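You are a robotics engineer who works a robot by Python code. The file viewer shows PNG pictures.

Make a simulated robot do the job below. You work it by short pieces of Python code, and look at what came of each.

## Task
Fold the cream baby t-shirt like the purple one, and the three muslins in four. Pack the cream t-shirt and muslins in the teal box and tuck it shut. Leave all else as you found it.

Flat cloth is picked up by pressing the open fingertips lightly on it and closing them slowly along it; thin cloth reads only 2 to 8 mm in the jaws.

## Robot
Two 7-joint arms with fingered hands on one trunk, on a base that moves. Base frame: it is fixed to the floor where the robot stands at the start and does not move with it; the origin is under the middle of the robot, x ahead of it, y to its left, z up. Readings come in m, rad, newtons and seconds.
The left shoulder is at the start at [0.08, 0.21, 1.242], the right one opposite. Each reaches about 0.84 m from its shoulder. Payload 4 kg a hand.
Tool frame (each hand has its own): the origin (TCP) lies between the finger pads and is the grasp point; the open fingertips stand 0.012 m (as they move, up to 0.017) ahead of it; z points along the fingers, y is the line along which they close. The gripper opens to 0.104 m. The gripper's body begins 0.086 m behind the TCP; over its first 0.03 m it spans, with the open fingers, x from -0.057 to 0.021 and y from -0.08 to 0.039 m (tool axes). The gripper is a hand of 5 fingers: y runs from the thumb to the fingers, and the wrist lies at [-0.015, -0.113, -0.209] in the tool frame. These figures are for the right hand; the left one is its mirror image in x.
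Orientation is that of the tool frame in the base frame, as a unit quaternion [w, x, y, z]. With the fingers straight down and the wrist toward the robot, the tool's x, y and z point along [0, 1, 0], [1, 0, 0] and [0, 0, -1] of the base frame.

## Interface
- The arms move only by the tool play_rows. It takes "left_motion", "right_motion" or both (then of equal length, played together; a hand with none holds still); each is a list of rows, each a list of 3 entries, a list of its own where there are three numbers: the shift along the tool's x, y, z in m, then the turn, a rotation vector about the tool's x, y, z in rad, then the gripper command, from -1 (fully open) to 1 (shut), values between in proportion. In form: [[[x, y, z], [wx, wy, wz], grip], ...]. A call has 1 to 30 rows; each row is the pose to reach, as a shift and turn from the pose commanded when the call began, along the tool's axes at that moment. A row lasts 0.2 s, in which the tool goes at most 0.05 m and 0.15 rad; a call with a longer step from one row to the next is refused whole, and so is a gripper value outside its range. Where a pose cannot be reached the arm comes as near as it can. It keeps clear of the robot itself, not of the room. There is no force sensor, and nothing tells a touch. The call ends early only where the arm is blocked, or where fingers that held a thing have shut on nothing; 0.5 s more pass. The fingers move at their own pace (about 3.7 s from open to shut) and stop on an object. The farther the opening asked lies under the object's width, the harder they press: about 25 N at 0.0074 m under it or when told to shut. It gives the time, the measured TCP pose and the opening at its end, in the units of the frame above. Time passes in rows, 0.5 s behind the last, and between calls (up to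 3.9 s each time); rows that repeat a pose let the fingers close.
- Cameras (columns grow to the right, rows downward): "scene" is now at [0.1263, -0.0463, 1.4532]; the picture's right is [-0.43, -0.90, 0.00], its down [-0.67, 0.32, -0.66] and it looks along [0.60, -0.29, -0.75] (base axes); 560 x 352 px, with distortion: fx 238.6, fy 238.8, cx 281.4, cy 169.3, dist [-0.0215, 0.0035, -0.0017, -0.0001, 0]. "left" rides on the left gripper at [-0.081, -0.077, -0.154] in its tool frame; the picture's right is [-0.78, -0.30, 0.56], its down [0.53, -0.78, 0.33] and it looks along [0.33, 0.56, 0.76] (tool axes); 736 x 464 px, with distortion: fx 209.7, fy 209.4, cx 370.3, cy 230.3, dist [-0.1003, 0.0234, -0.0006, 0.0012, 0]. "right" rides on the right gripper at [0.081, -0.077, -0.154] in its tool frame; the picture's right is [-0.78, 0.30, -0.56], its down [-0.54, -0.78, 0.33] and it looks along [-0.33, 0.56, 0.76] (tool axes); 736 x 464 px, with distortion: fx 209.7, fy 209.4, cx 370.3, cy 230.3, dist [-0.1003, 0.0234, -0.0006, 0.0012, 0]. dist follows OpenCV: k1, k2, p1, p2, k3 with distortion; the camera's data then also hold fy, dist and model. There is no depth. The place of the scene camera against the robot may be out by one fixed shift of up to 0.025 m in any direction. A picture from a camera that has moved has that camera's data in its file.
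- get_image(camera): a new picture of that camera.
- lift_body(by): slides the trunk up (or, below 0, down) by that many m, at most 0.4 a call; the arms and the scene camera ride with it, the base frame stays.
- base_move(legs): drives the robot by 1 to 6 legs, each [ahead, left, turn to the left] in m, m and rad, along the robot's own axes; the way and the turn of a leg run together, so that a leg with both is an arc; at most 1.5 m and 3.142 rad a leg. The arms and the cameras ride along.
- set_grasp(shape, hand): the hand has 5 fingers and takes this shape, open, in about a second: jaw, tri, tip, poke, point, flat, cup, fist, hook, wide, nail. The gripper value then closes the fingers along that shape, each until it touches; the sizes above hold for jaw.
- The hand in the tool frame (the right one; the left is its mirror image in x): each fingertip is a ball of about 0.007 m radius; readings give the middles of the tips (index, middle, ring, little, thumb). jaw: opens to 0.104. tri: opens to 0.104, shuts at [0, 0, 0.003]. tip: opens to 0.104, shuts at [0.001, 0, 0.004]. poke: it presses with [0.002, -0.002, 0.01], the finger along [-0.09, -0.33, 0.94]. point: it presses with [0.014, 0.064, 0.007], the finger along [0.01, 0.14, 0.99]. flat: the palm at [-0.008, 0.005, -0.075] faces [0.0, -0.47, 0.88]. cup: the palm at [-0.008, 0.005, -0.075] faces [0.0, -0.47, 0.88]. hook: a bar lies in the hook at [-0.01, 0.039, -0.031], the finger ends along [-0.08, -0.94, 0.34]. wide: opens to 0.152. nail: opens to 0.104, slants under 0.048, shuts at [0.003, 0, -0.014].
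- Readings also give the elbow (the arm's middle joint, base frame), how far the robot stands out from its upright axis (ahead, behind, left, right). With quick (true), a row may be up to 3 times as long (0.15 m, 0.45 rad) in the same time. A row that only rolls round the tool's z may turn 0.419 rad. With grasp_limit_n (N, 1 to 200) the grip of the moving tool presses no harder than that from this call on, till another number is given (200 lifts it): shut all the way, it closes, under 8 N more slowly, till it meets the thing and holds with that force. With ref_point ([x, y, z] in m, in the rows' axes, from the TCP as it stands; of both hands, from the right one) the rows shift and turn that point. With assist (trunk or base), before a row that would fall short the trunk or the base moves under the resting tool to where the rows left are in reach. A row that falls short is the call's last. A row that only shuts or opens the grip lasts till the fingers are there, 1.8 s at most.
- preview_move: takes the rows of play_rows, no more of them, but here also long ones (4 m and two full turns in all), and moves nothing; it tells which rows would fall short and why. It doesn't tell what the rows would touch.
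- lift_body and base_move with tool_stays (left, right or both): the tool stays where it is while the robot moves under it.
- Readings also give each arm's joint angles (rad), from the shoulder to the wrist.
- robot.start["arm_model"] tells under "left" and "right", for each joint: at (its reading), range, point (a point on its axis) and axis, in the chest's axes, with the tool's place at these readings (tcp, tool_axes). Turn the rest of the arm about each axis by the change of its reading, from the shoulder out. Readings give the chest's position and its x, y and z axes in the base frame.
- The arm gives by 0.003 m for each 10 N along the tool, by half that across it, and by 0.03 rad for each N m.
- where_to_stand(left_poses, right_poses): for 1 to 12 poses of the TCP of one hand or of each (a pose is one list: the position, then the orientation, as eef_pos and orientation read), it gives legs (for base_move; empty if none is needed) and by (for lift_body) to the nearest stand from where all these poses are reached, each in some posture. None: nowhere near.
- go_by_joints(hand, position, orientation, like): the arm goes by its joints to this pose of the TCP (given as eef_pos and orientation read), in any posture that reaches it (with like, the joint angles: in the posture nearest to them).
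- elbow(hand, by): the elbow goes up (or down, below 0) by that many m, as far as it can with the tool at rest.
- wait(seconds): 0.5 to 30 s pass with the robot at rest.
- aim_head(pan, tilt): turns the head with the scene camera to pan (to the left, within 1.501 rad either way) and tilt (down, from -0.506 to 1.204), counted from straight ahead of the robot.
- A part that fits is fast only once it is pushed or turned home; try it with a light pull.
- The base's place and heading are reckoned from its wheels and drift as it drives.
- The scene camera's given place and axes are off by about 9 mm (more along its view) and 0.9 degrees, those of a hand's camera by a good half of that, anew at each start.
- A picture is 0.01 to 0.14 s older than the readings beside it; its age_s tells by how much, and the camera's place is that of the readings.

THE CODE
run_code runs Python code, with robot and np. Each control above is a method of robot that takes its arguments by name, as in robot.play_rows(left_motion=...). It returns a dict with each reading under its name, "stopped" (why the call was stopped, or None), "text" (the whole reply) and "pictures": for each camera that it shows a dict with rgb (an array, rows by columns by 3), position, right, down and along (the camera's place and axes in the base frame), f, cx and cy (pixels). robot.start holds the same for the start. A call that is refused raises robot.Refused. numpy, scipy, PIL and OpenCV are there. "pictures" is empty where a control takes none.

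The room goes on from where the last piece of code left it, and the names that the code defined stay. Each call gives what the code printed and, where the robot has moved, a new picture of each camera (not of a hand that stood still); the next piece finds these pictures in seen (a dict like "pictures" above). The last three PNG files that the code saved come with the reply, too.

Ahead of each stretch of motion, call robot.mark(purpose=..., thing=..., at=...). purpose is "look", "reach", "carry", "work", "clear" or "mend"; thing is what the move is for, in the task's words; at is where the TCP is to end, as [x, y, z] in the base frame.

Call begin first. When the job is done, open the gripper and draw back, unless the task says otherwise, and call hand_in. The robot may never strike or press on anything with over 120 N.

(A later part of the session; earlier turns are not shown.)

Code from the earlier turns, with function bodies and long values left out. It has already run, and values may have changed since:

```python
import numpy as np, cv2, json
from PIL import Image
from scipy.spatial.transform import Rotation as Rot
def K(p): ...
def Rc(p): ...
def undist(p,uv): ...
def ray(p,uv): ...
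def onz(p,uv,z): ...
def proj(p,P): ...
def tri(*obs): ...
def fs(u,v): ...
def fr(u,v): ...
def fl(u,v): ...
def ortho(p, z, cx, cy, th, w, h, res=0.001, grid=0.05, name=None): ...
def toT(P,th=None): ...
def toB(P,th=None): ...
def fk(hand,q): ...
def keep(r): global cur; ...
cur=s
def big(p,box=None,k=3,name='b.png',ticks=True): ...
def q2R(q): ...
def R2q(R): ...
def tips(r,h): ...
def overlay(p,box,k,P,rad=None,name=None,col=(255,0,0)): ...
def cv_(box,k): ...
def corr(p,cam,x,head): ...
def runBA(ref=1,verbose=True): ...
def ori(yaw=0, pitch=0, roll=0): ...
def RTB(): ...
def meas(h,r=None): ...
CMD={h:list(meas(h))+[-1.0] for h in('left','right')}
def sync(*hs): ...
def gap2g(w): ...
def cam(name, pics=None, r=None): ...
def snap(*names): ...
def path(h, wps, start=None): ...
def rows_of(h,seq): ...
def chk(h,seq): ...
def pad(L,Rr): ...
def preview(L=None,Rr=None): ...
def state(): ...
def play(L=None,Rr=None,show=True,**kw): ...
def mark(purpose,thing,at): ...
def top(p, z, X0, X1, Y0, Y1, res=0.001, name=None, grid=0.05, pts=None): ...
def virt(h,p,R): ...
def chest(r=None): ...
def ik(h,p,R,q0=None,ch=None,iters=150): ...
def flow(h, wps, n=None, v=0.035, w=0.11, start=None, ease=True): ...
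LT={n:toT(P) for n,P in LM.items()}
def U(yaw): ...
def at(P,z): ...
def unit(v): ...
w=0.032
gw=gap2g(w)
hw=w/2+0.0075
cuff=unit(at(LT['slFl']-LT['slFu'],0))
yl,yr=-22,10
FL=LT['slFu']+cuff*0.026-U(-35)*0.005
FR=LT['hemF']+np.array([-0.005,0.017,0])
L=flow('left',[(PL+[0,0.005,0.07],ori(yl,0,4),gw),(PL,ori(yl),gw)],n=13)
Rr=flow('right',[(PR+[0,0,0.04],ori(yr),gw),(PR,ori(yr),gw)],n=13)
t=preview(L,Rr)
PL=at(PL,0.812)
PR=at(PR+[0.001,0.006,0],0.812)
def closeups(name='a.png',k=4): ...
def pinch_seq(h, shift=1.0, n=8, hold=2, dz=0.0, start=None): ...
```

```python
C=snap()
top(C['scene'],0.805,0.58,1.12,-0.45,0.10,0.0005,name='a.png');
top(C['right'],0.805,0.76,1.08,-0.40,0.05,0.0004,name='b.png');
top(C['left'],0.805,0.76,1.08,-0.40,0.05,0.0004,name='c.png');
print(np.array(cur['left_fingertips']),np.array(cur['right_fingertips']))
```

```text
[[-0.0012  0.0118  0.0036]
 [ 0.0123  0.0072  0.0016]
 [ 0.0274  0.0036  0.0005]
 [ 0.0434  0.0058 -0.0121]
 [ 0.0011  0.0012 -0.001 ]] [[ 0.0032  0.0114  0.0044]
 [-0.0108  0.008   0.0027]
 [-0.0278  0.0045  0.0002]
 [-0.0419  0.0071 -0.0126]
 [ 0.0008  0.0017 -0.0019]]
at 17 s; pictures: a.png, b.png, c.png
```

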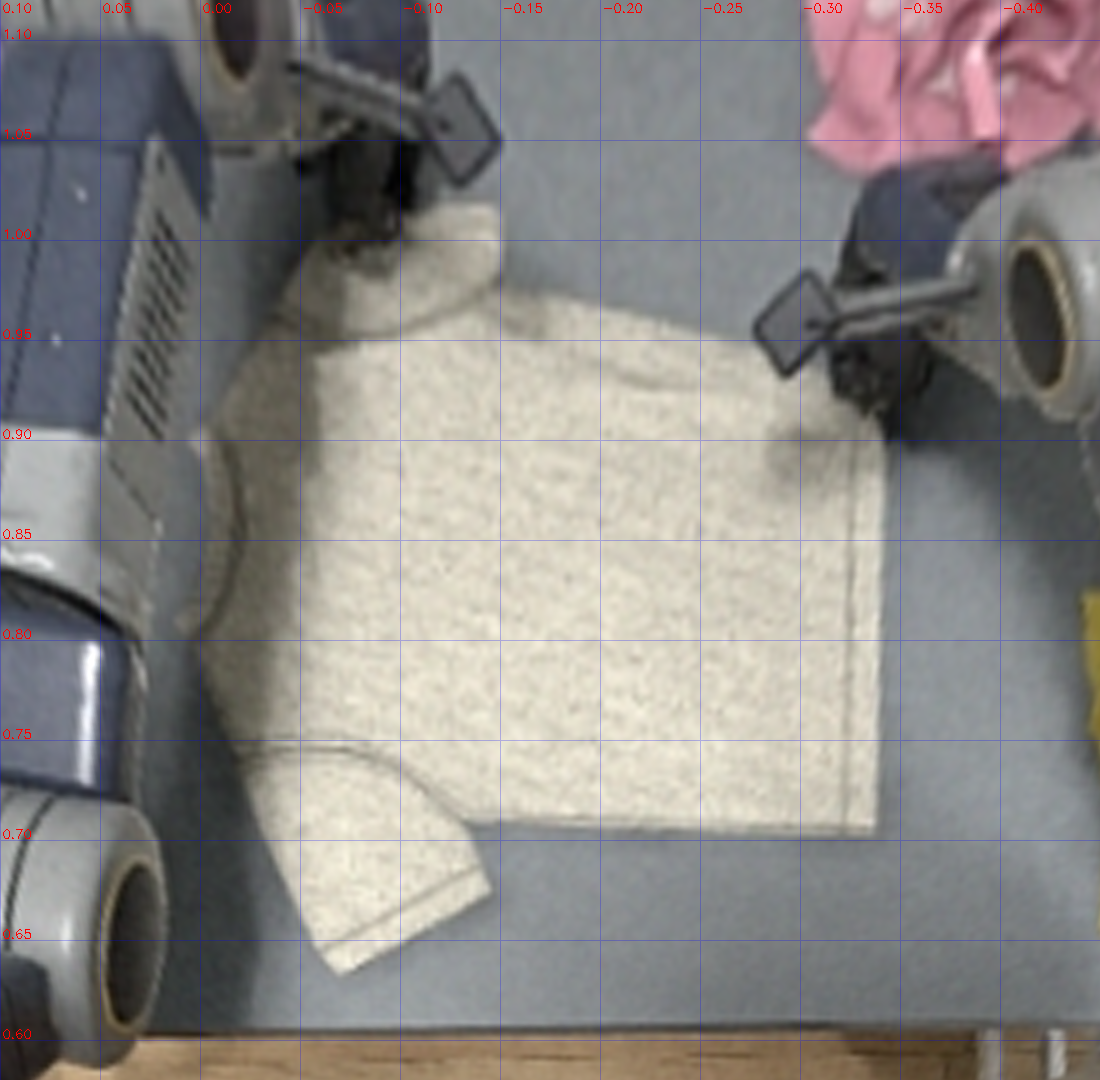

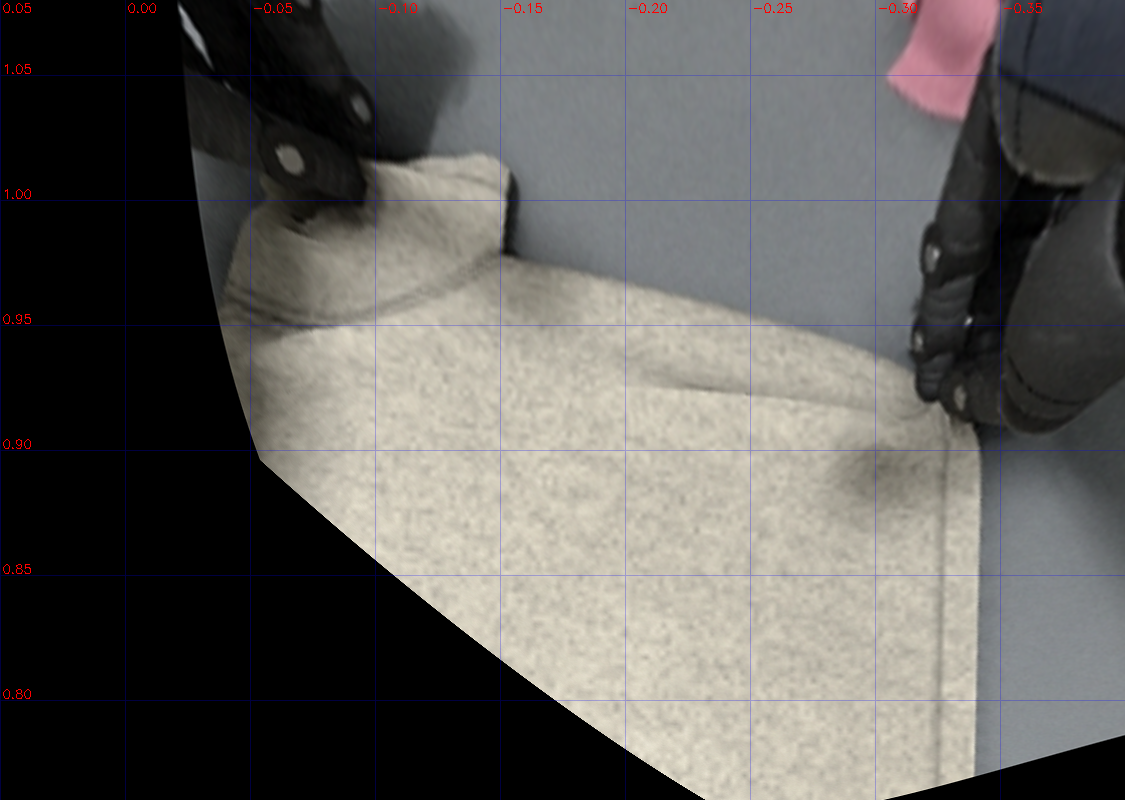

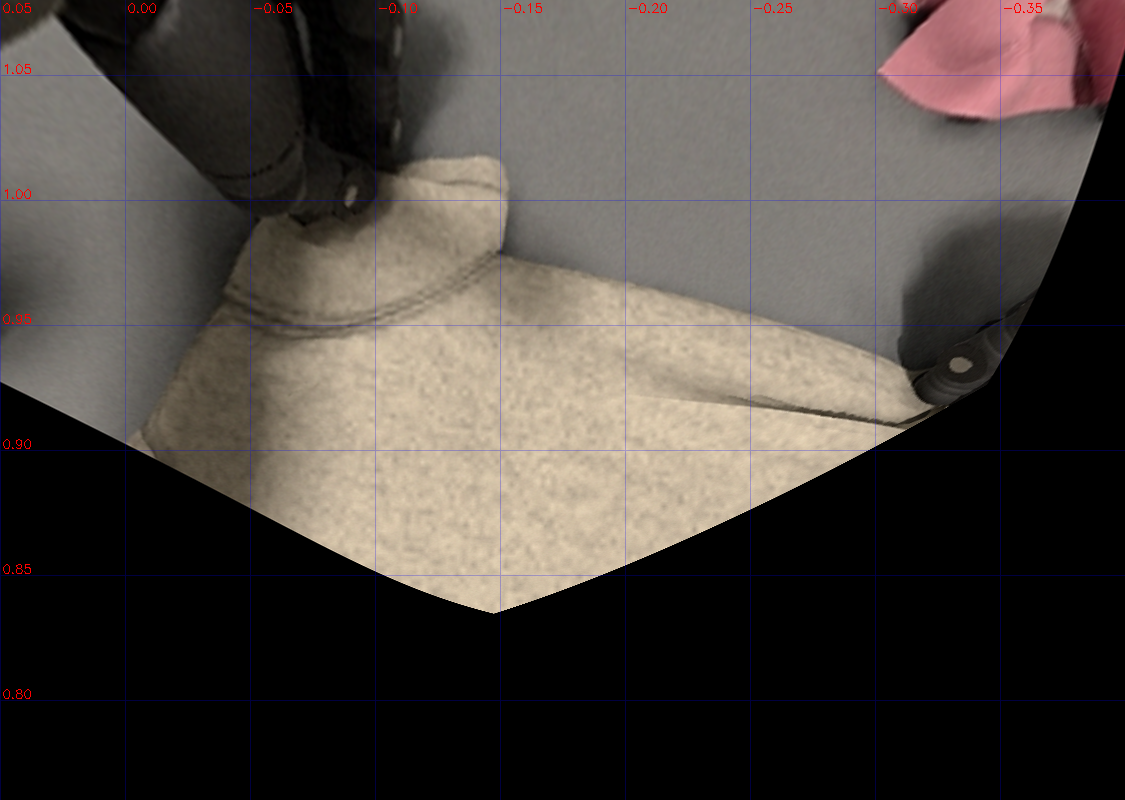

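```python
def arc(h,end,H,R_end,n,t0=0,t1=1,start=None,base=None,pw=1.0):
    p,R,g=start or CMD[h];end=np.array(end,float);rv=Rot.from_matrix(R.T@R_end).as_rotvec();out=[]
    for i in range(1,n+1):
        t=i/n;t=0.6*t+0.4*(3*t*t-2*t**3);a=np.pi*t;f=(1-np.cos(a))/2
        out.append((p+(end-p)*f+[0,0,H*np.sin(a)**pw if i<n else 0],R@Rot.from_rotvec(rv*t).as_matrix(),g))
    return out
EL=np.array([0.832,-0.089,0.824]);ER=np.array([0.866,-0.331,0.824])
AL=arc('left',EL,0.068,ori(-5,35),14);AR=arc('right',ER,0.028,ori(6,35),14)
print(ik('left',EL,ori(-5,35))[2][[3,5]],ik('right',ER,ori(6,35))[2][[3,5]])
t=preview(AL,AR)
if 'every row is in reach' in t:
    mark('work','fold the far side of the cream t-shirt in',EL)
    play(AL[:8],AR[:8])
```

```text
[[ 0.3357  0.0344  0.9589]
 [ 0.6212 -0.0555  0.9303]] [[ 0.3578 -0.338   0.9552]
 [ 0.6559 -0.3682  0.9303]]
left max step [0.023 0.058] rows 14
right max step [0.008 0.053] rows 14
every row is in reach
left fingertips at the last pose, as now bent (base frame): [[0.745, -0.405, 0.828], [0.747, -0.39, 0.827], [0.751, -0.375, 0.827], [0.753, -0.359, 0.838], [0.736, -0.398, 0.826]]
right fingertips at the last pose, as now bent (base frame): [[0.686, -0.629, 0.826], [0.679, -0.647, 0.827], [0.67, -0.661, 0.827], [0.661, -0.674, 0.838], [0.676, -0.634, 0.828]]
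left T [ 0.8922 -0.0908  0.8856] err mm [-1.4  1.   0.4] rot [0.002 0.001 0.002] gap 0.004 q [-0.188, 0.093, -0.075, 1.758, -0.079, -0.85, 0.07] elb [0.45 0.03 0.94]
right T [ 0.8838 -0.3299  0.8473] err mm [-1.2  1.6  0.7] rot [ 0.001 -0.001  0.001] gap 0.0006 q [1.189, -0.012, -1.251, 1.717, 0.084, -0.714, -0.12] elb [ 0.41 -0.38  0.94]
t 19.5 chest [ 0.3576 -0.1752  1.242 ]
at 20 s; pictures: scene, right, left
```

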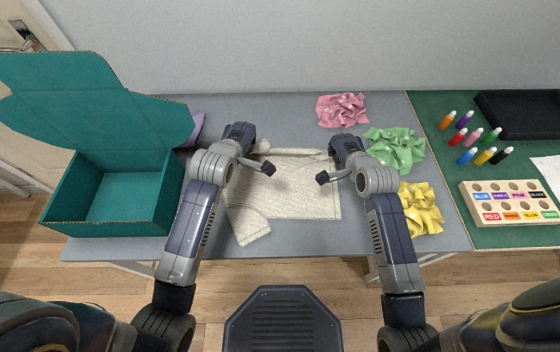

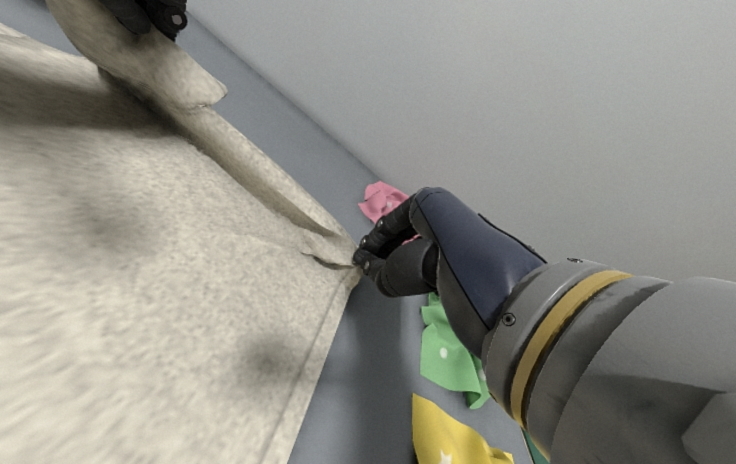

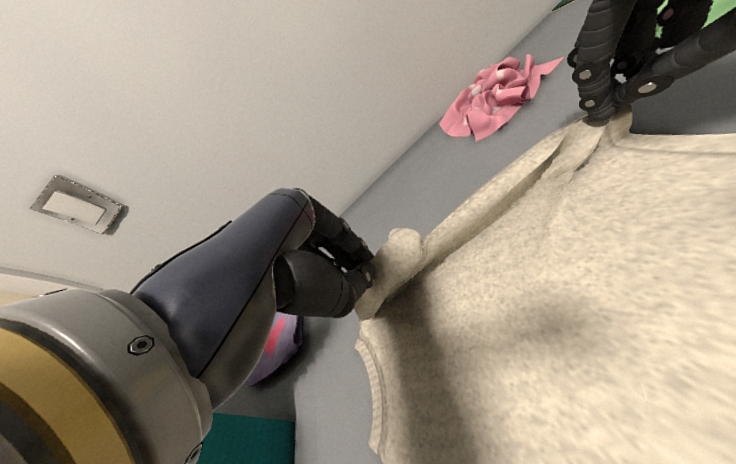

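```python
C=snap()
big(C['left'],(330,40,700,400),4,'a.png');big(C['right'],(40,0,440,340),4,'b.png');
print(np.array(cur['left_fingertips']),np.array(cur['right_fingertips']))
```

```text
[[-0.0021  0.0117  0.0039]
 [ 0.0123  0.0061  0.0024]
 [ 0.0274  0.0036  0.0005]
 [ 0.0434  0.0058 -0.0121]
 [ 0.      0.0014 -0.0008]] [[ 0.0072  0.006   0.0043]
 [-0.011   0.0093  0.0036]
 [-0.0273  0.0019  0.0002]
 [-0.0428  0.0049 -0.0117]
 [-0.0015  0.0038 -0.002 ]]
at 20 s; pictures: a.png, b.png
```

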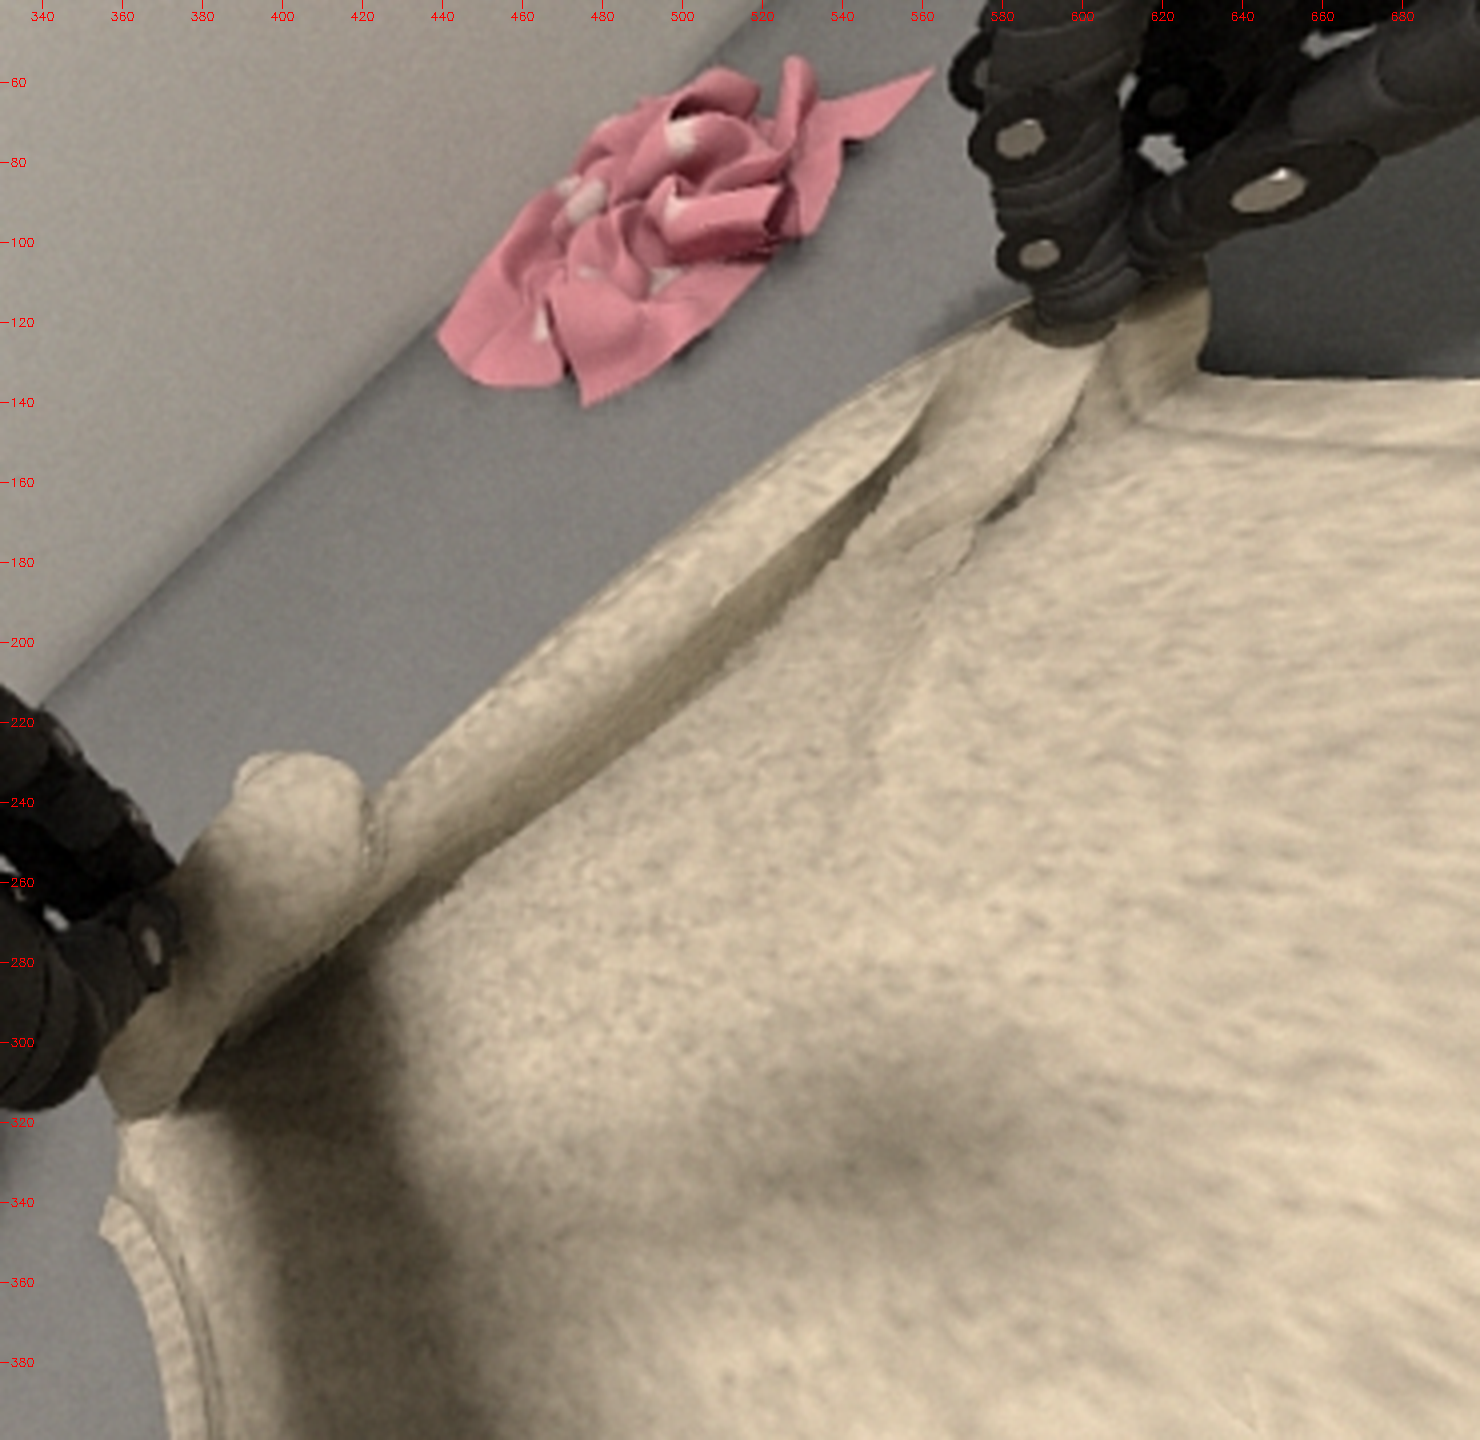

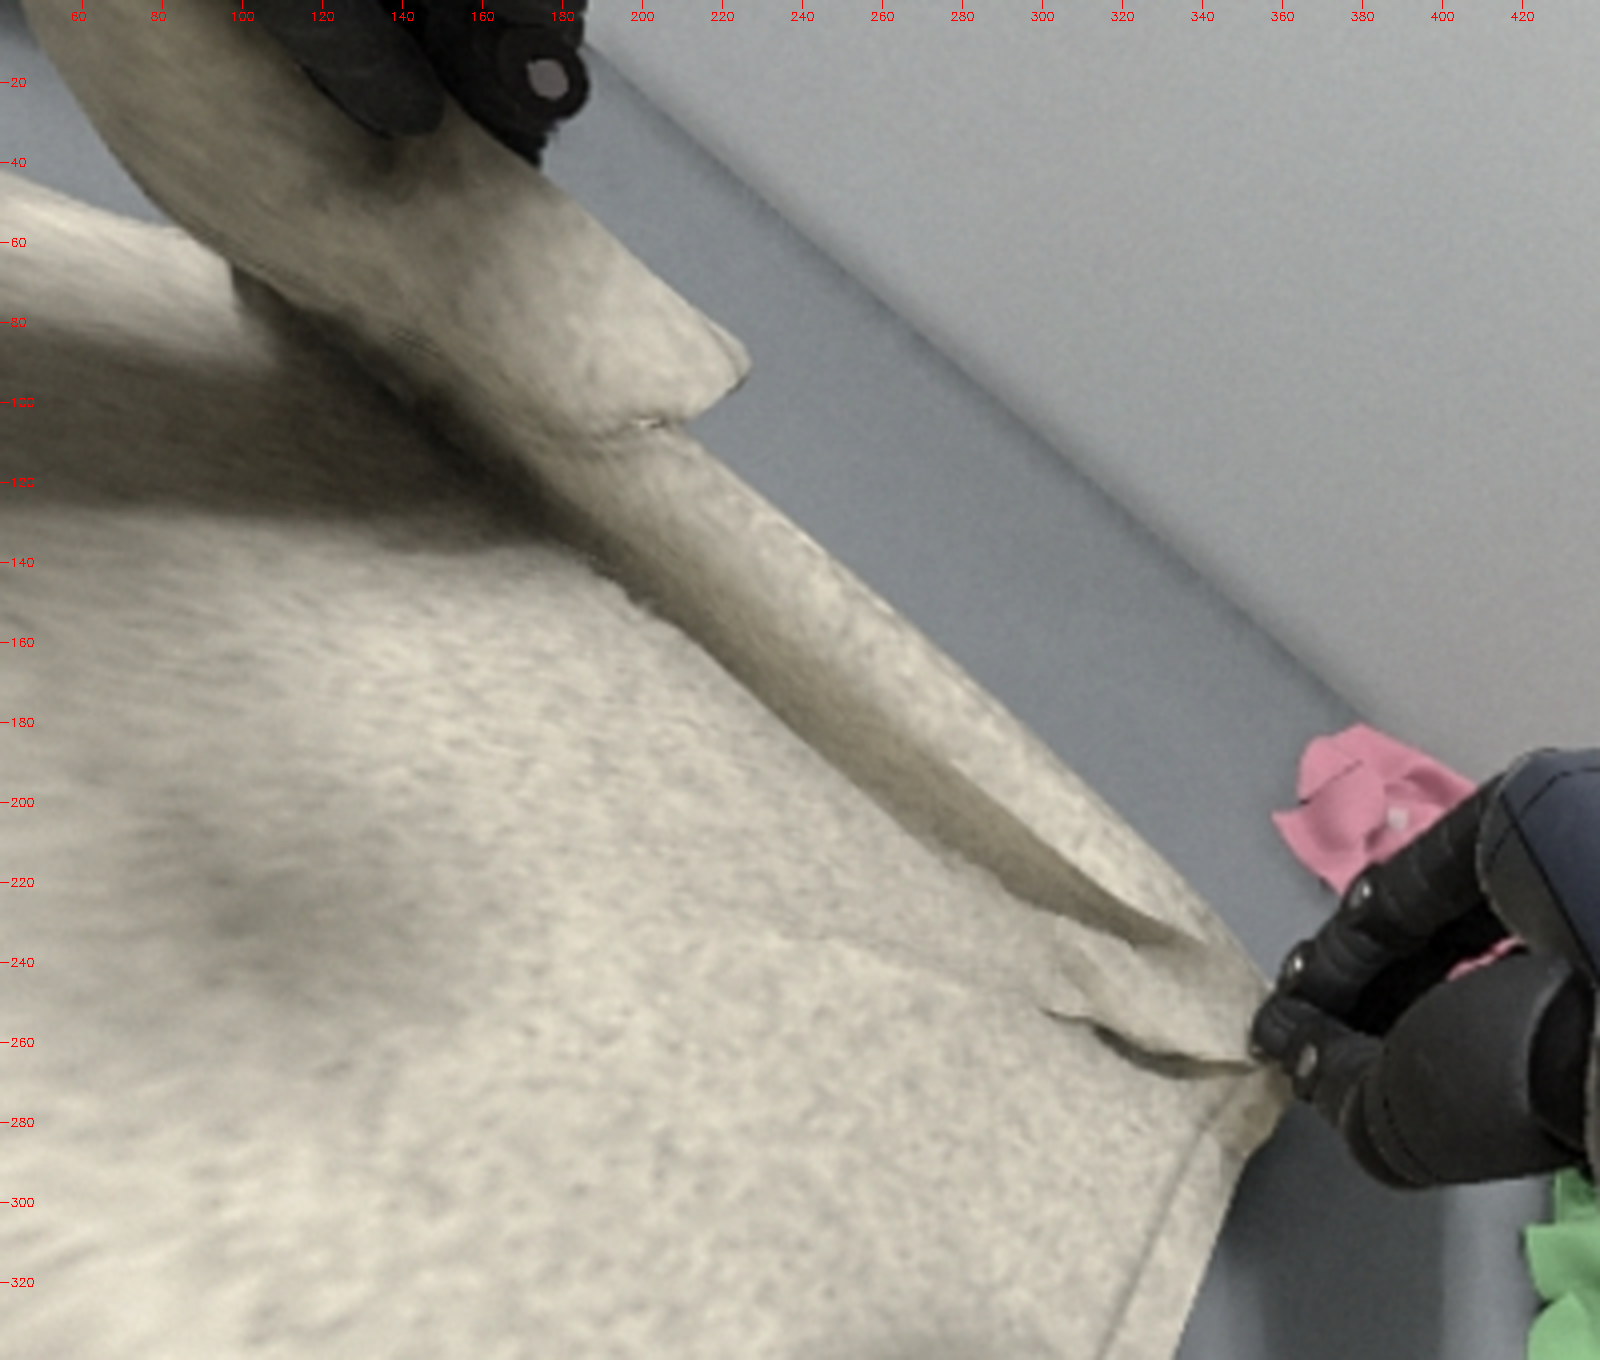

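```python
play(AL[8:],AR[8:])
C=snap()
big(C['left'],(300,40,700,400),3,'a.png');big(C['right'],(40,0,440,340),3,'b.png');top(C['scene'],0.805,0.58,1.12,-0.45,0.10,0.0005,name='c.png');
```

```text
left T [ 0.8311 -0.0877  0.8243] err mm [-0.9  1.3  0.3] rot [ 0.002  0.004 -0.002] gap 0.0015 q [0.04, -0.284, -0.353, 1.679, -1.049, -0.279, 1.004] elb [0.33 0.04 0.96]
right T [ 0.8648 -0.3297  0.8244] err mm [-1.2  1.3  0.4] rot [0.    0.001 0.002] gap 0.0006 q [0.803, -0.281, -0.667, 1.637, 0.771, -0.281, -1.0] elb [ 0.36 -0.32  0.96]
t 21.4 chest [ 0.357  -0.175   1.2418]
at 22 s; pictures: scene, right, left, a.png, b.png, c.png
```

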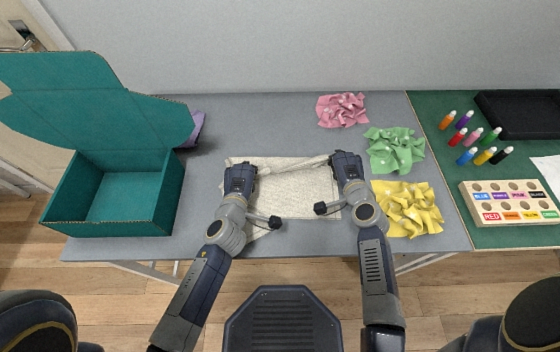

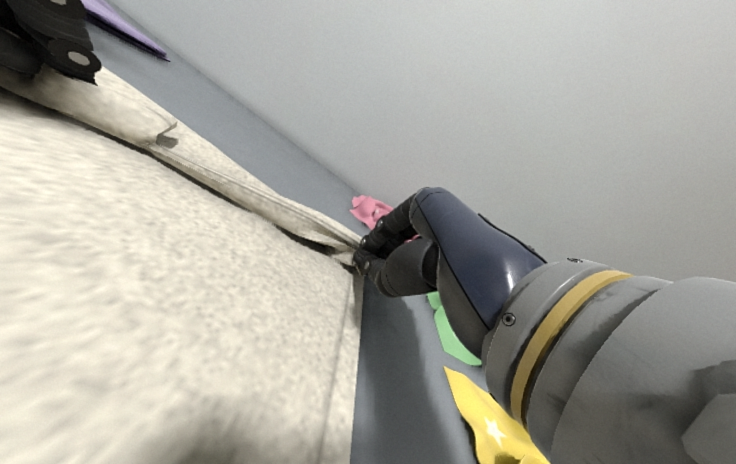

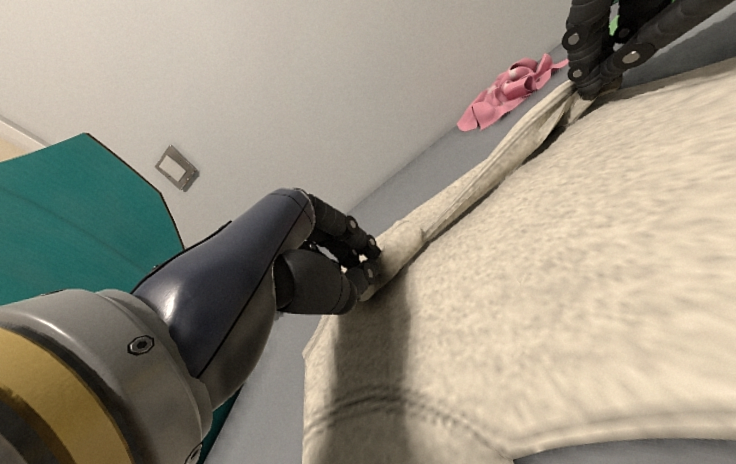

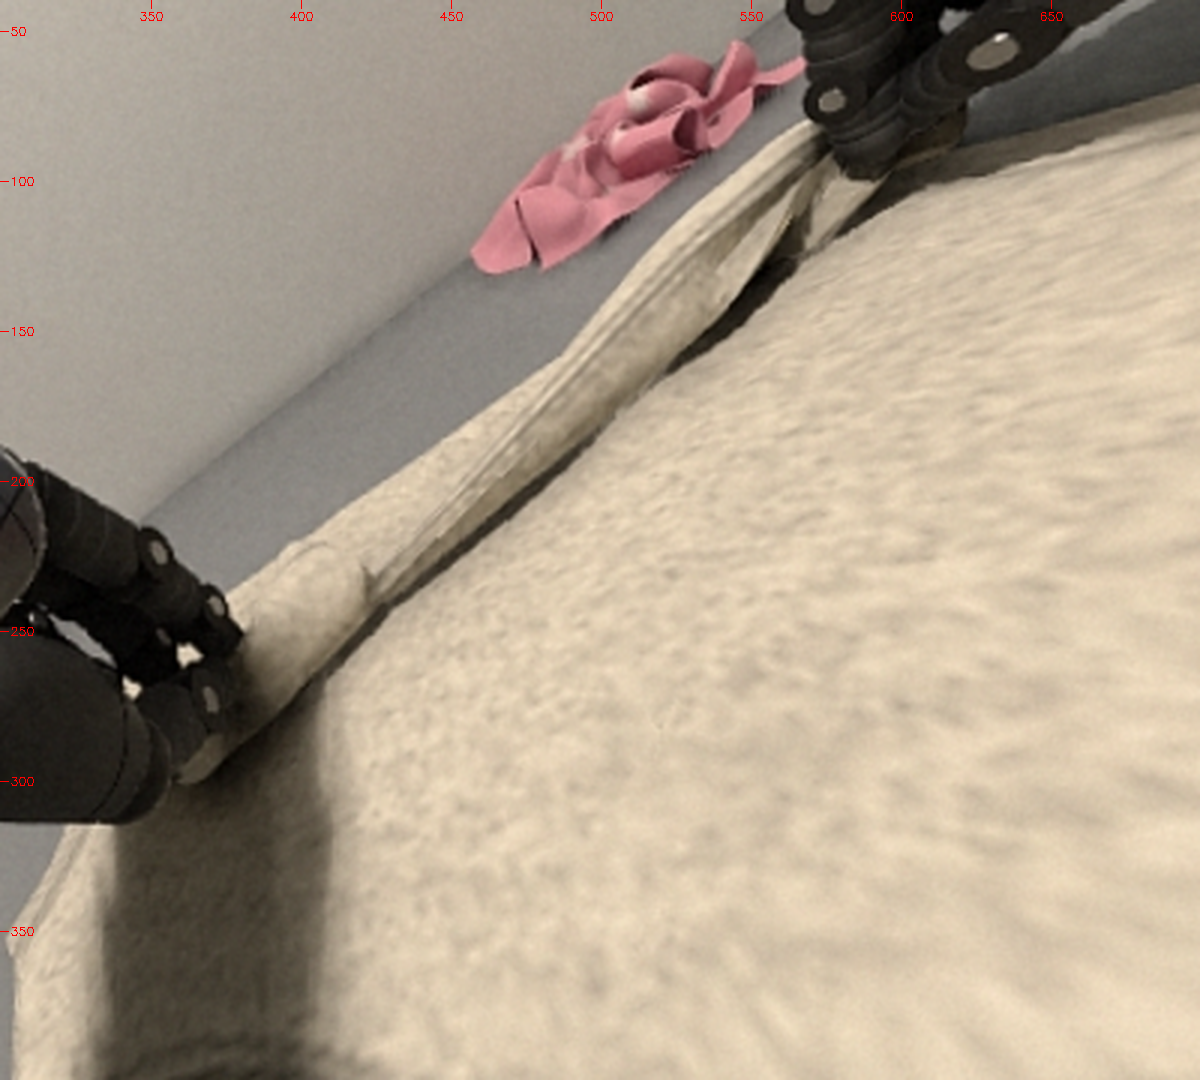

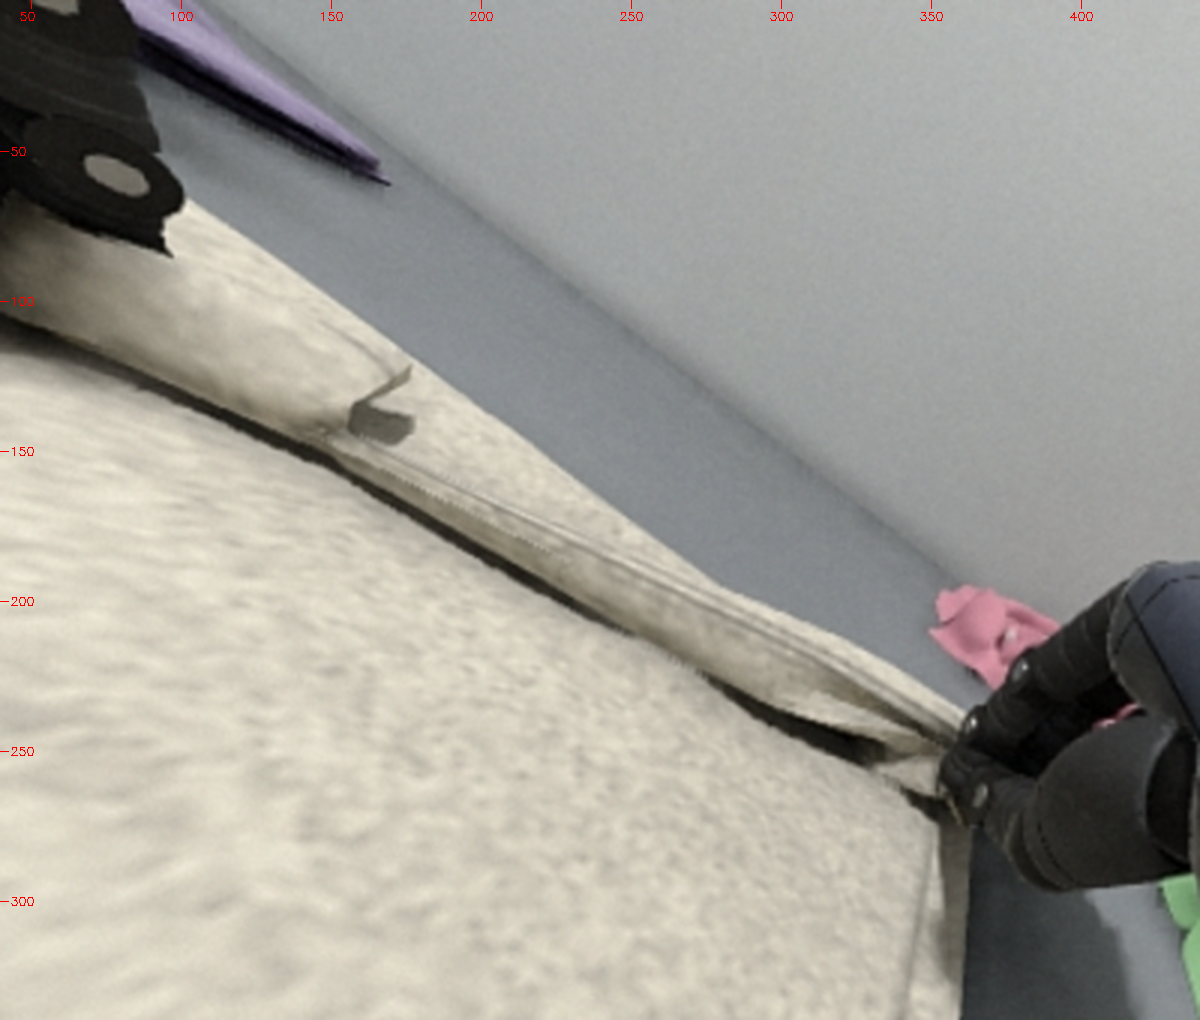

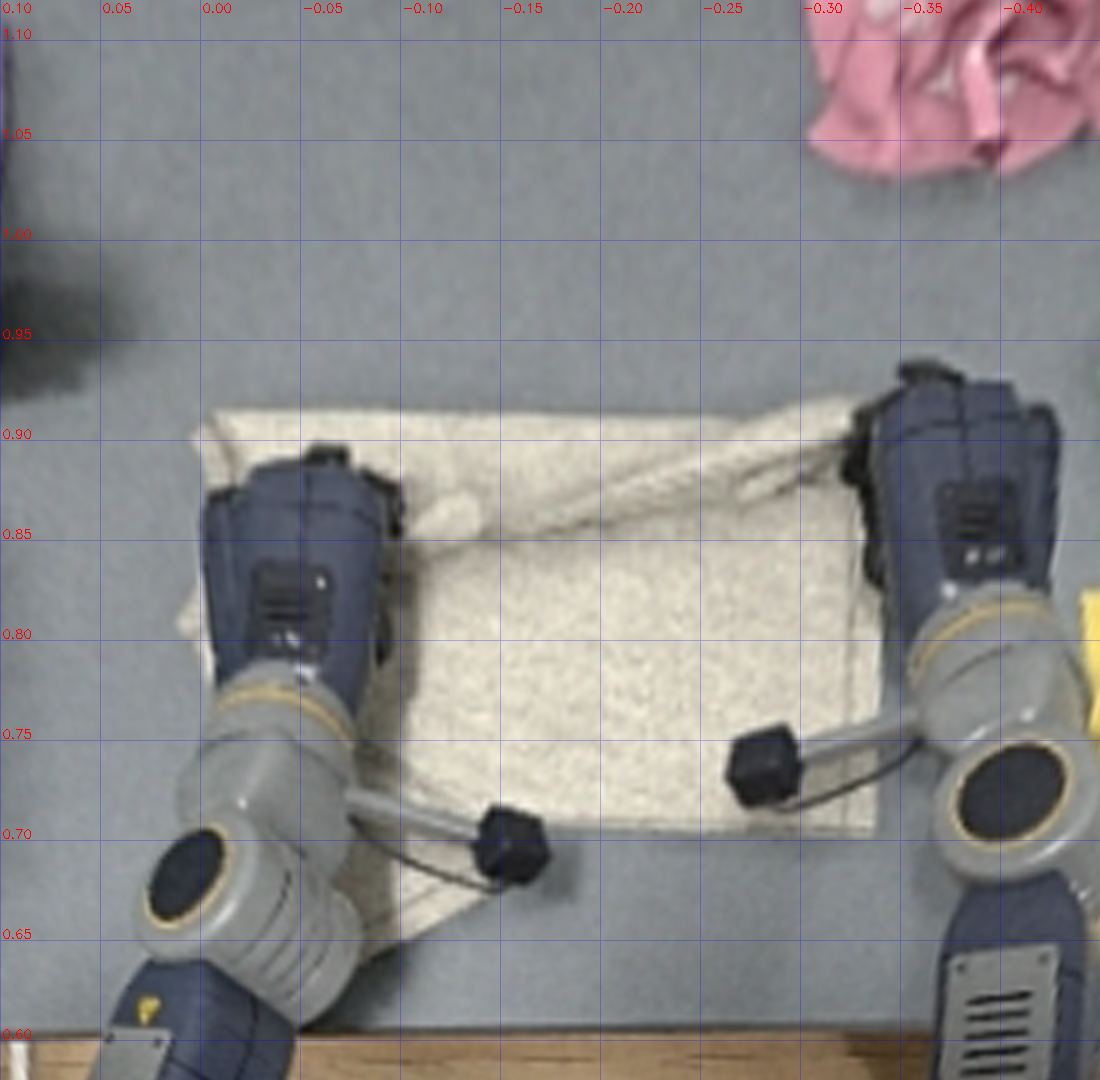

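```python
EL2=EL+[0.018,0,0.002];ER2=ER+[-0.016,0,-0.002]
L=path('left',[(EL2,None,None,3),(EL2+[-0.004,0,0.004],ori(-5,28),gap2g(0.028),5)]);Rr=path('right',[(ER2,None,None,3),(ER2+[-0.008,0,0.004],ori(6,28),gap2g(0.028),5)])
L+=flow('left',[(EL2+[-0.03,0,0.04],ori(-5,18),gw),([0.76,-0.08,0.90],ori(-5,5),gw)],n=7,start=L[-1]);Rr+=flow('right',[(ER2+[-0.035,0,0.04],ori(6,18),gw),([0.78,-0.35,0.90],ori(6,5),gw)],n=7,start=Rr[-1])
t=preview(L,Rr)
if 'every row is in reach' in t:
    mark('clear','cream t-shirt, far side folded',[0.76,-0.08,0.90])
    play(L,Rr)
    C=snap()
    big(C['left'],(300,40,700,400),3,'a.png');big(C['right'],(40,0,440,340),3,'b.png');top(C['scene'],0.805,0.58,1.12,-0.45,0.10,0.0005,name='c.png');
```

```text
left max step [0.02 0.07] rows 15
right max step [0.017 0.07 ] rows 15
every row is in reach
left fingertips at the last pose, as now bent (base frame): [[0.678, -0.376, 0.897], [0.682, -0.354, 0.899], [0.686, -0.339, 0.901], [0.694, -0.325, 0.913], [0.672, -0.365, 0.902]]
right fingertips at the last pose, as now bent (base frame): [[0.596, -0.614, 0.897], [0.594, -0.632, 0.897], [0.582, -0.646, 0.901], [0.579, -0.661, 0.913], [0.591, -0.621, 0.903]]
left T [ 0.7593 -0.0788  0.9007] err mm [-0.7  1.2  0.7] rot [-0.004  0.     0.001] gap 0.0301 q [-0.155, -0.099, -0.248, 2.136, -0.239, -1.332, 0.283] elb [0.39 0.05 0.95]
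right T [ 0.779  -0.349   0.9003] err mm [-1.   1.   0.3] rot [-0.003 -0.     0.005] gap 0.0307 q [1.386, -0.335, -1.23, 2.122, -0.056, -1.306, -0.403] elb [ 0.4  -0.29  0.96]
t 25.6 chest [ 0.3571 -0.1751  1.2424]
at 26 s; pictures: scene, right, left, a.png, b.png, c.png
```

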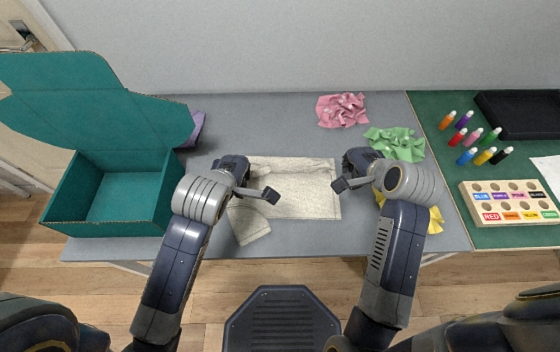

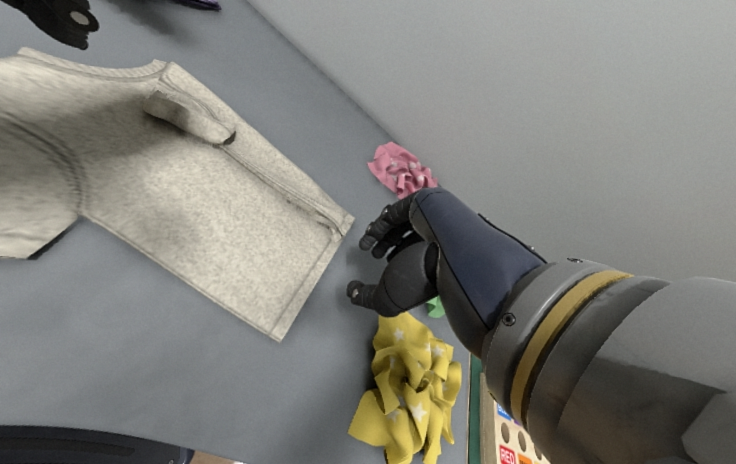

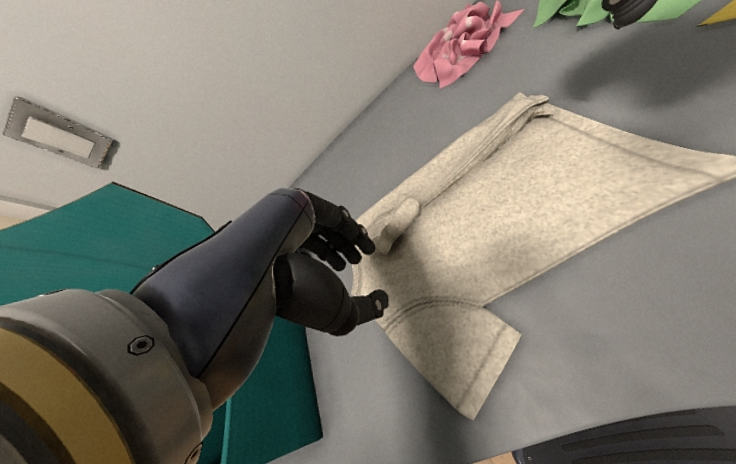

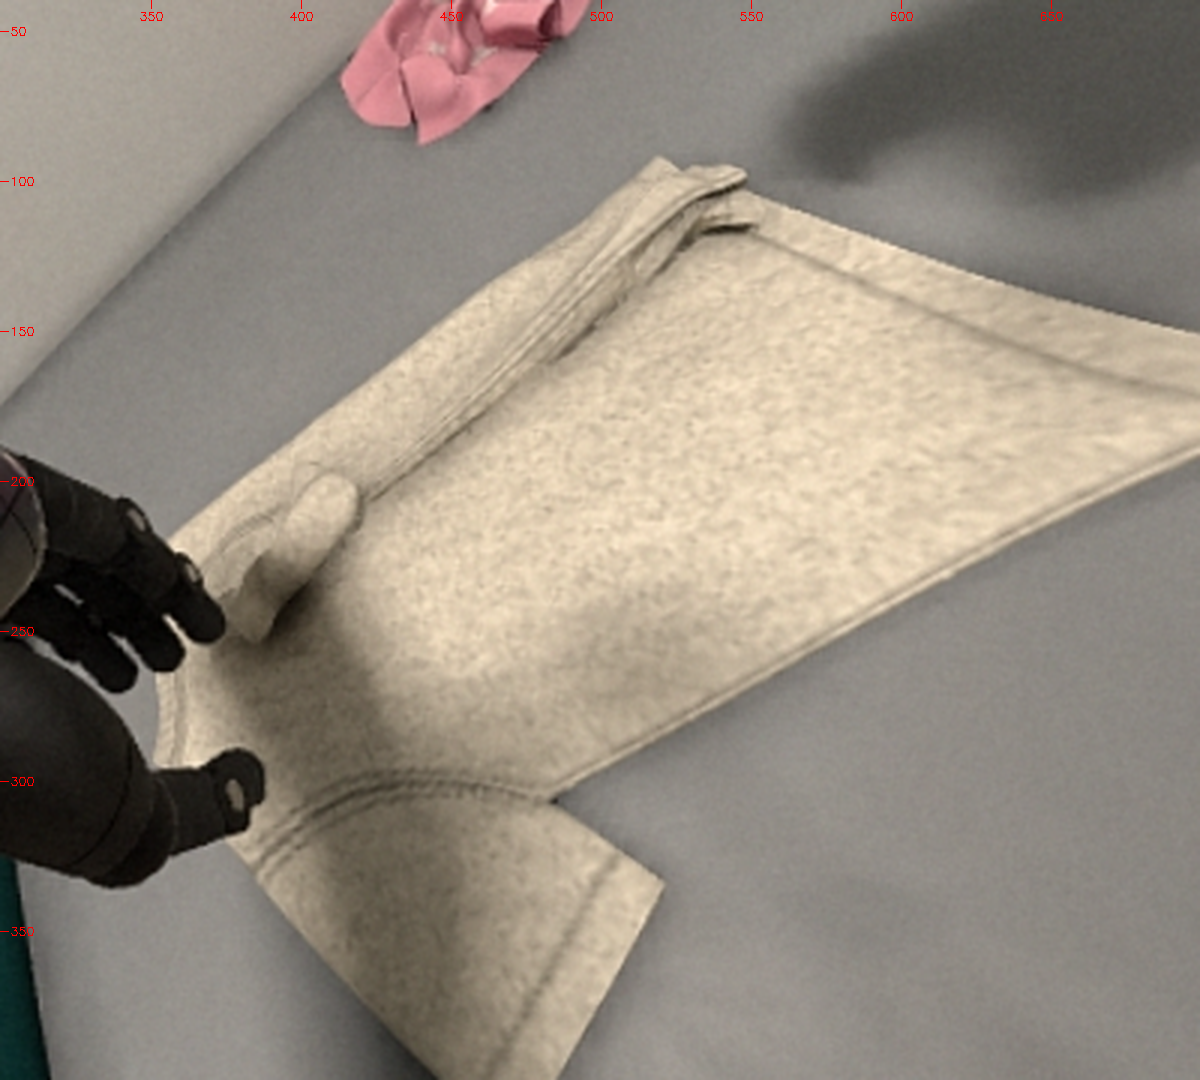

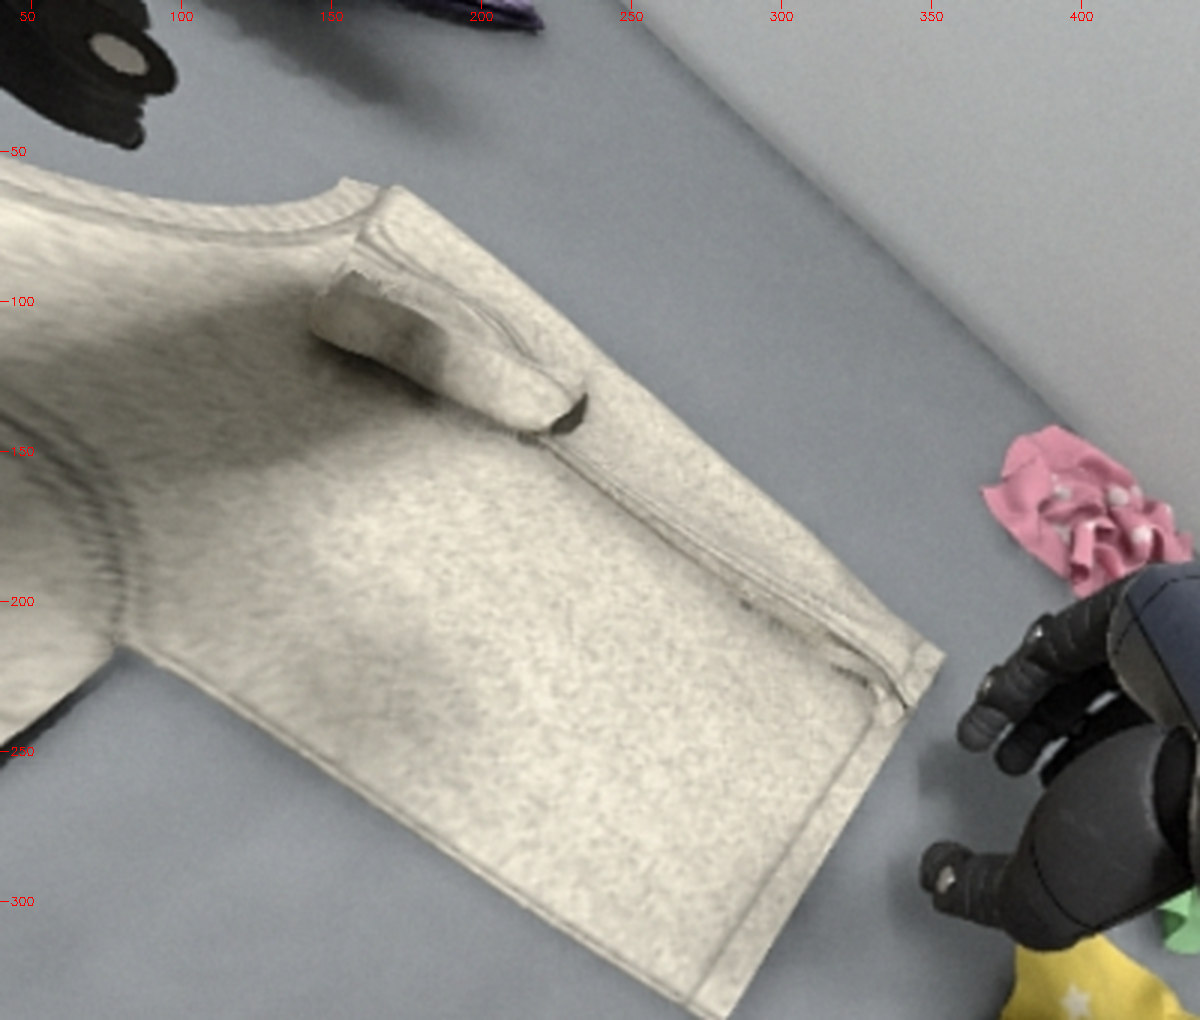

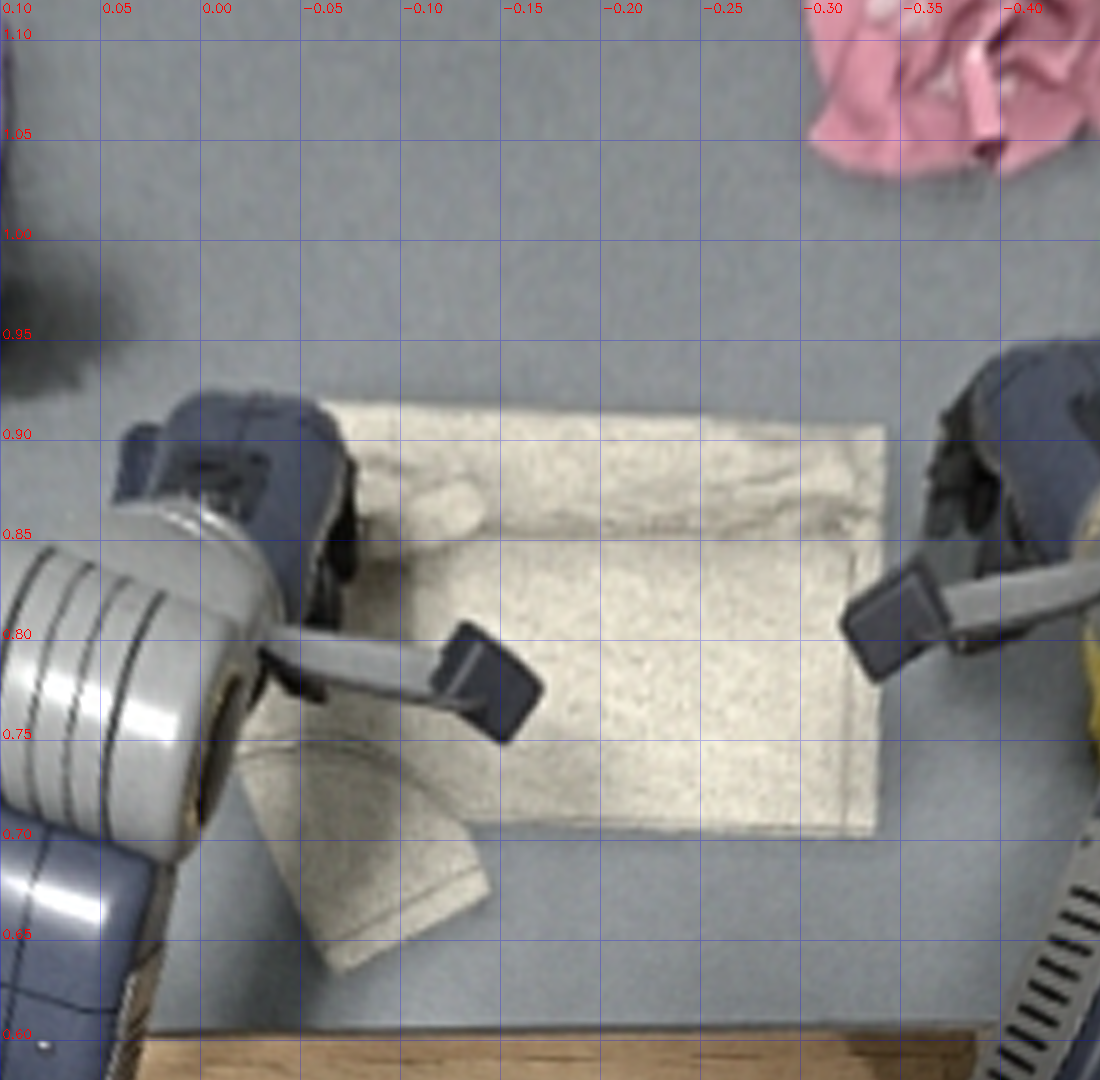

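```python
top(C['right'],0.808,0.60,0.96,-0.38,0.05,0.0003,name='a.png');top(C['left'],0.808,0.60,0.96,-0.38,0.05,0.0003,name='b.png');
a=big(C['right'],(130,50,250,170),6,None);b=big(C['left'],(340,160,460,280),6,None);Image.fromarray(np.hstack([a,b])).save('c.png')
```

```text
at 26 s; pictures: a.png, b.png, c.png
```

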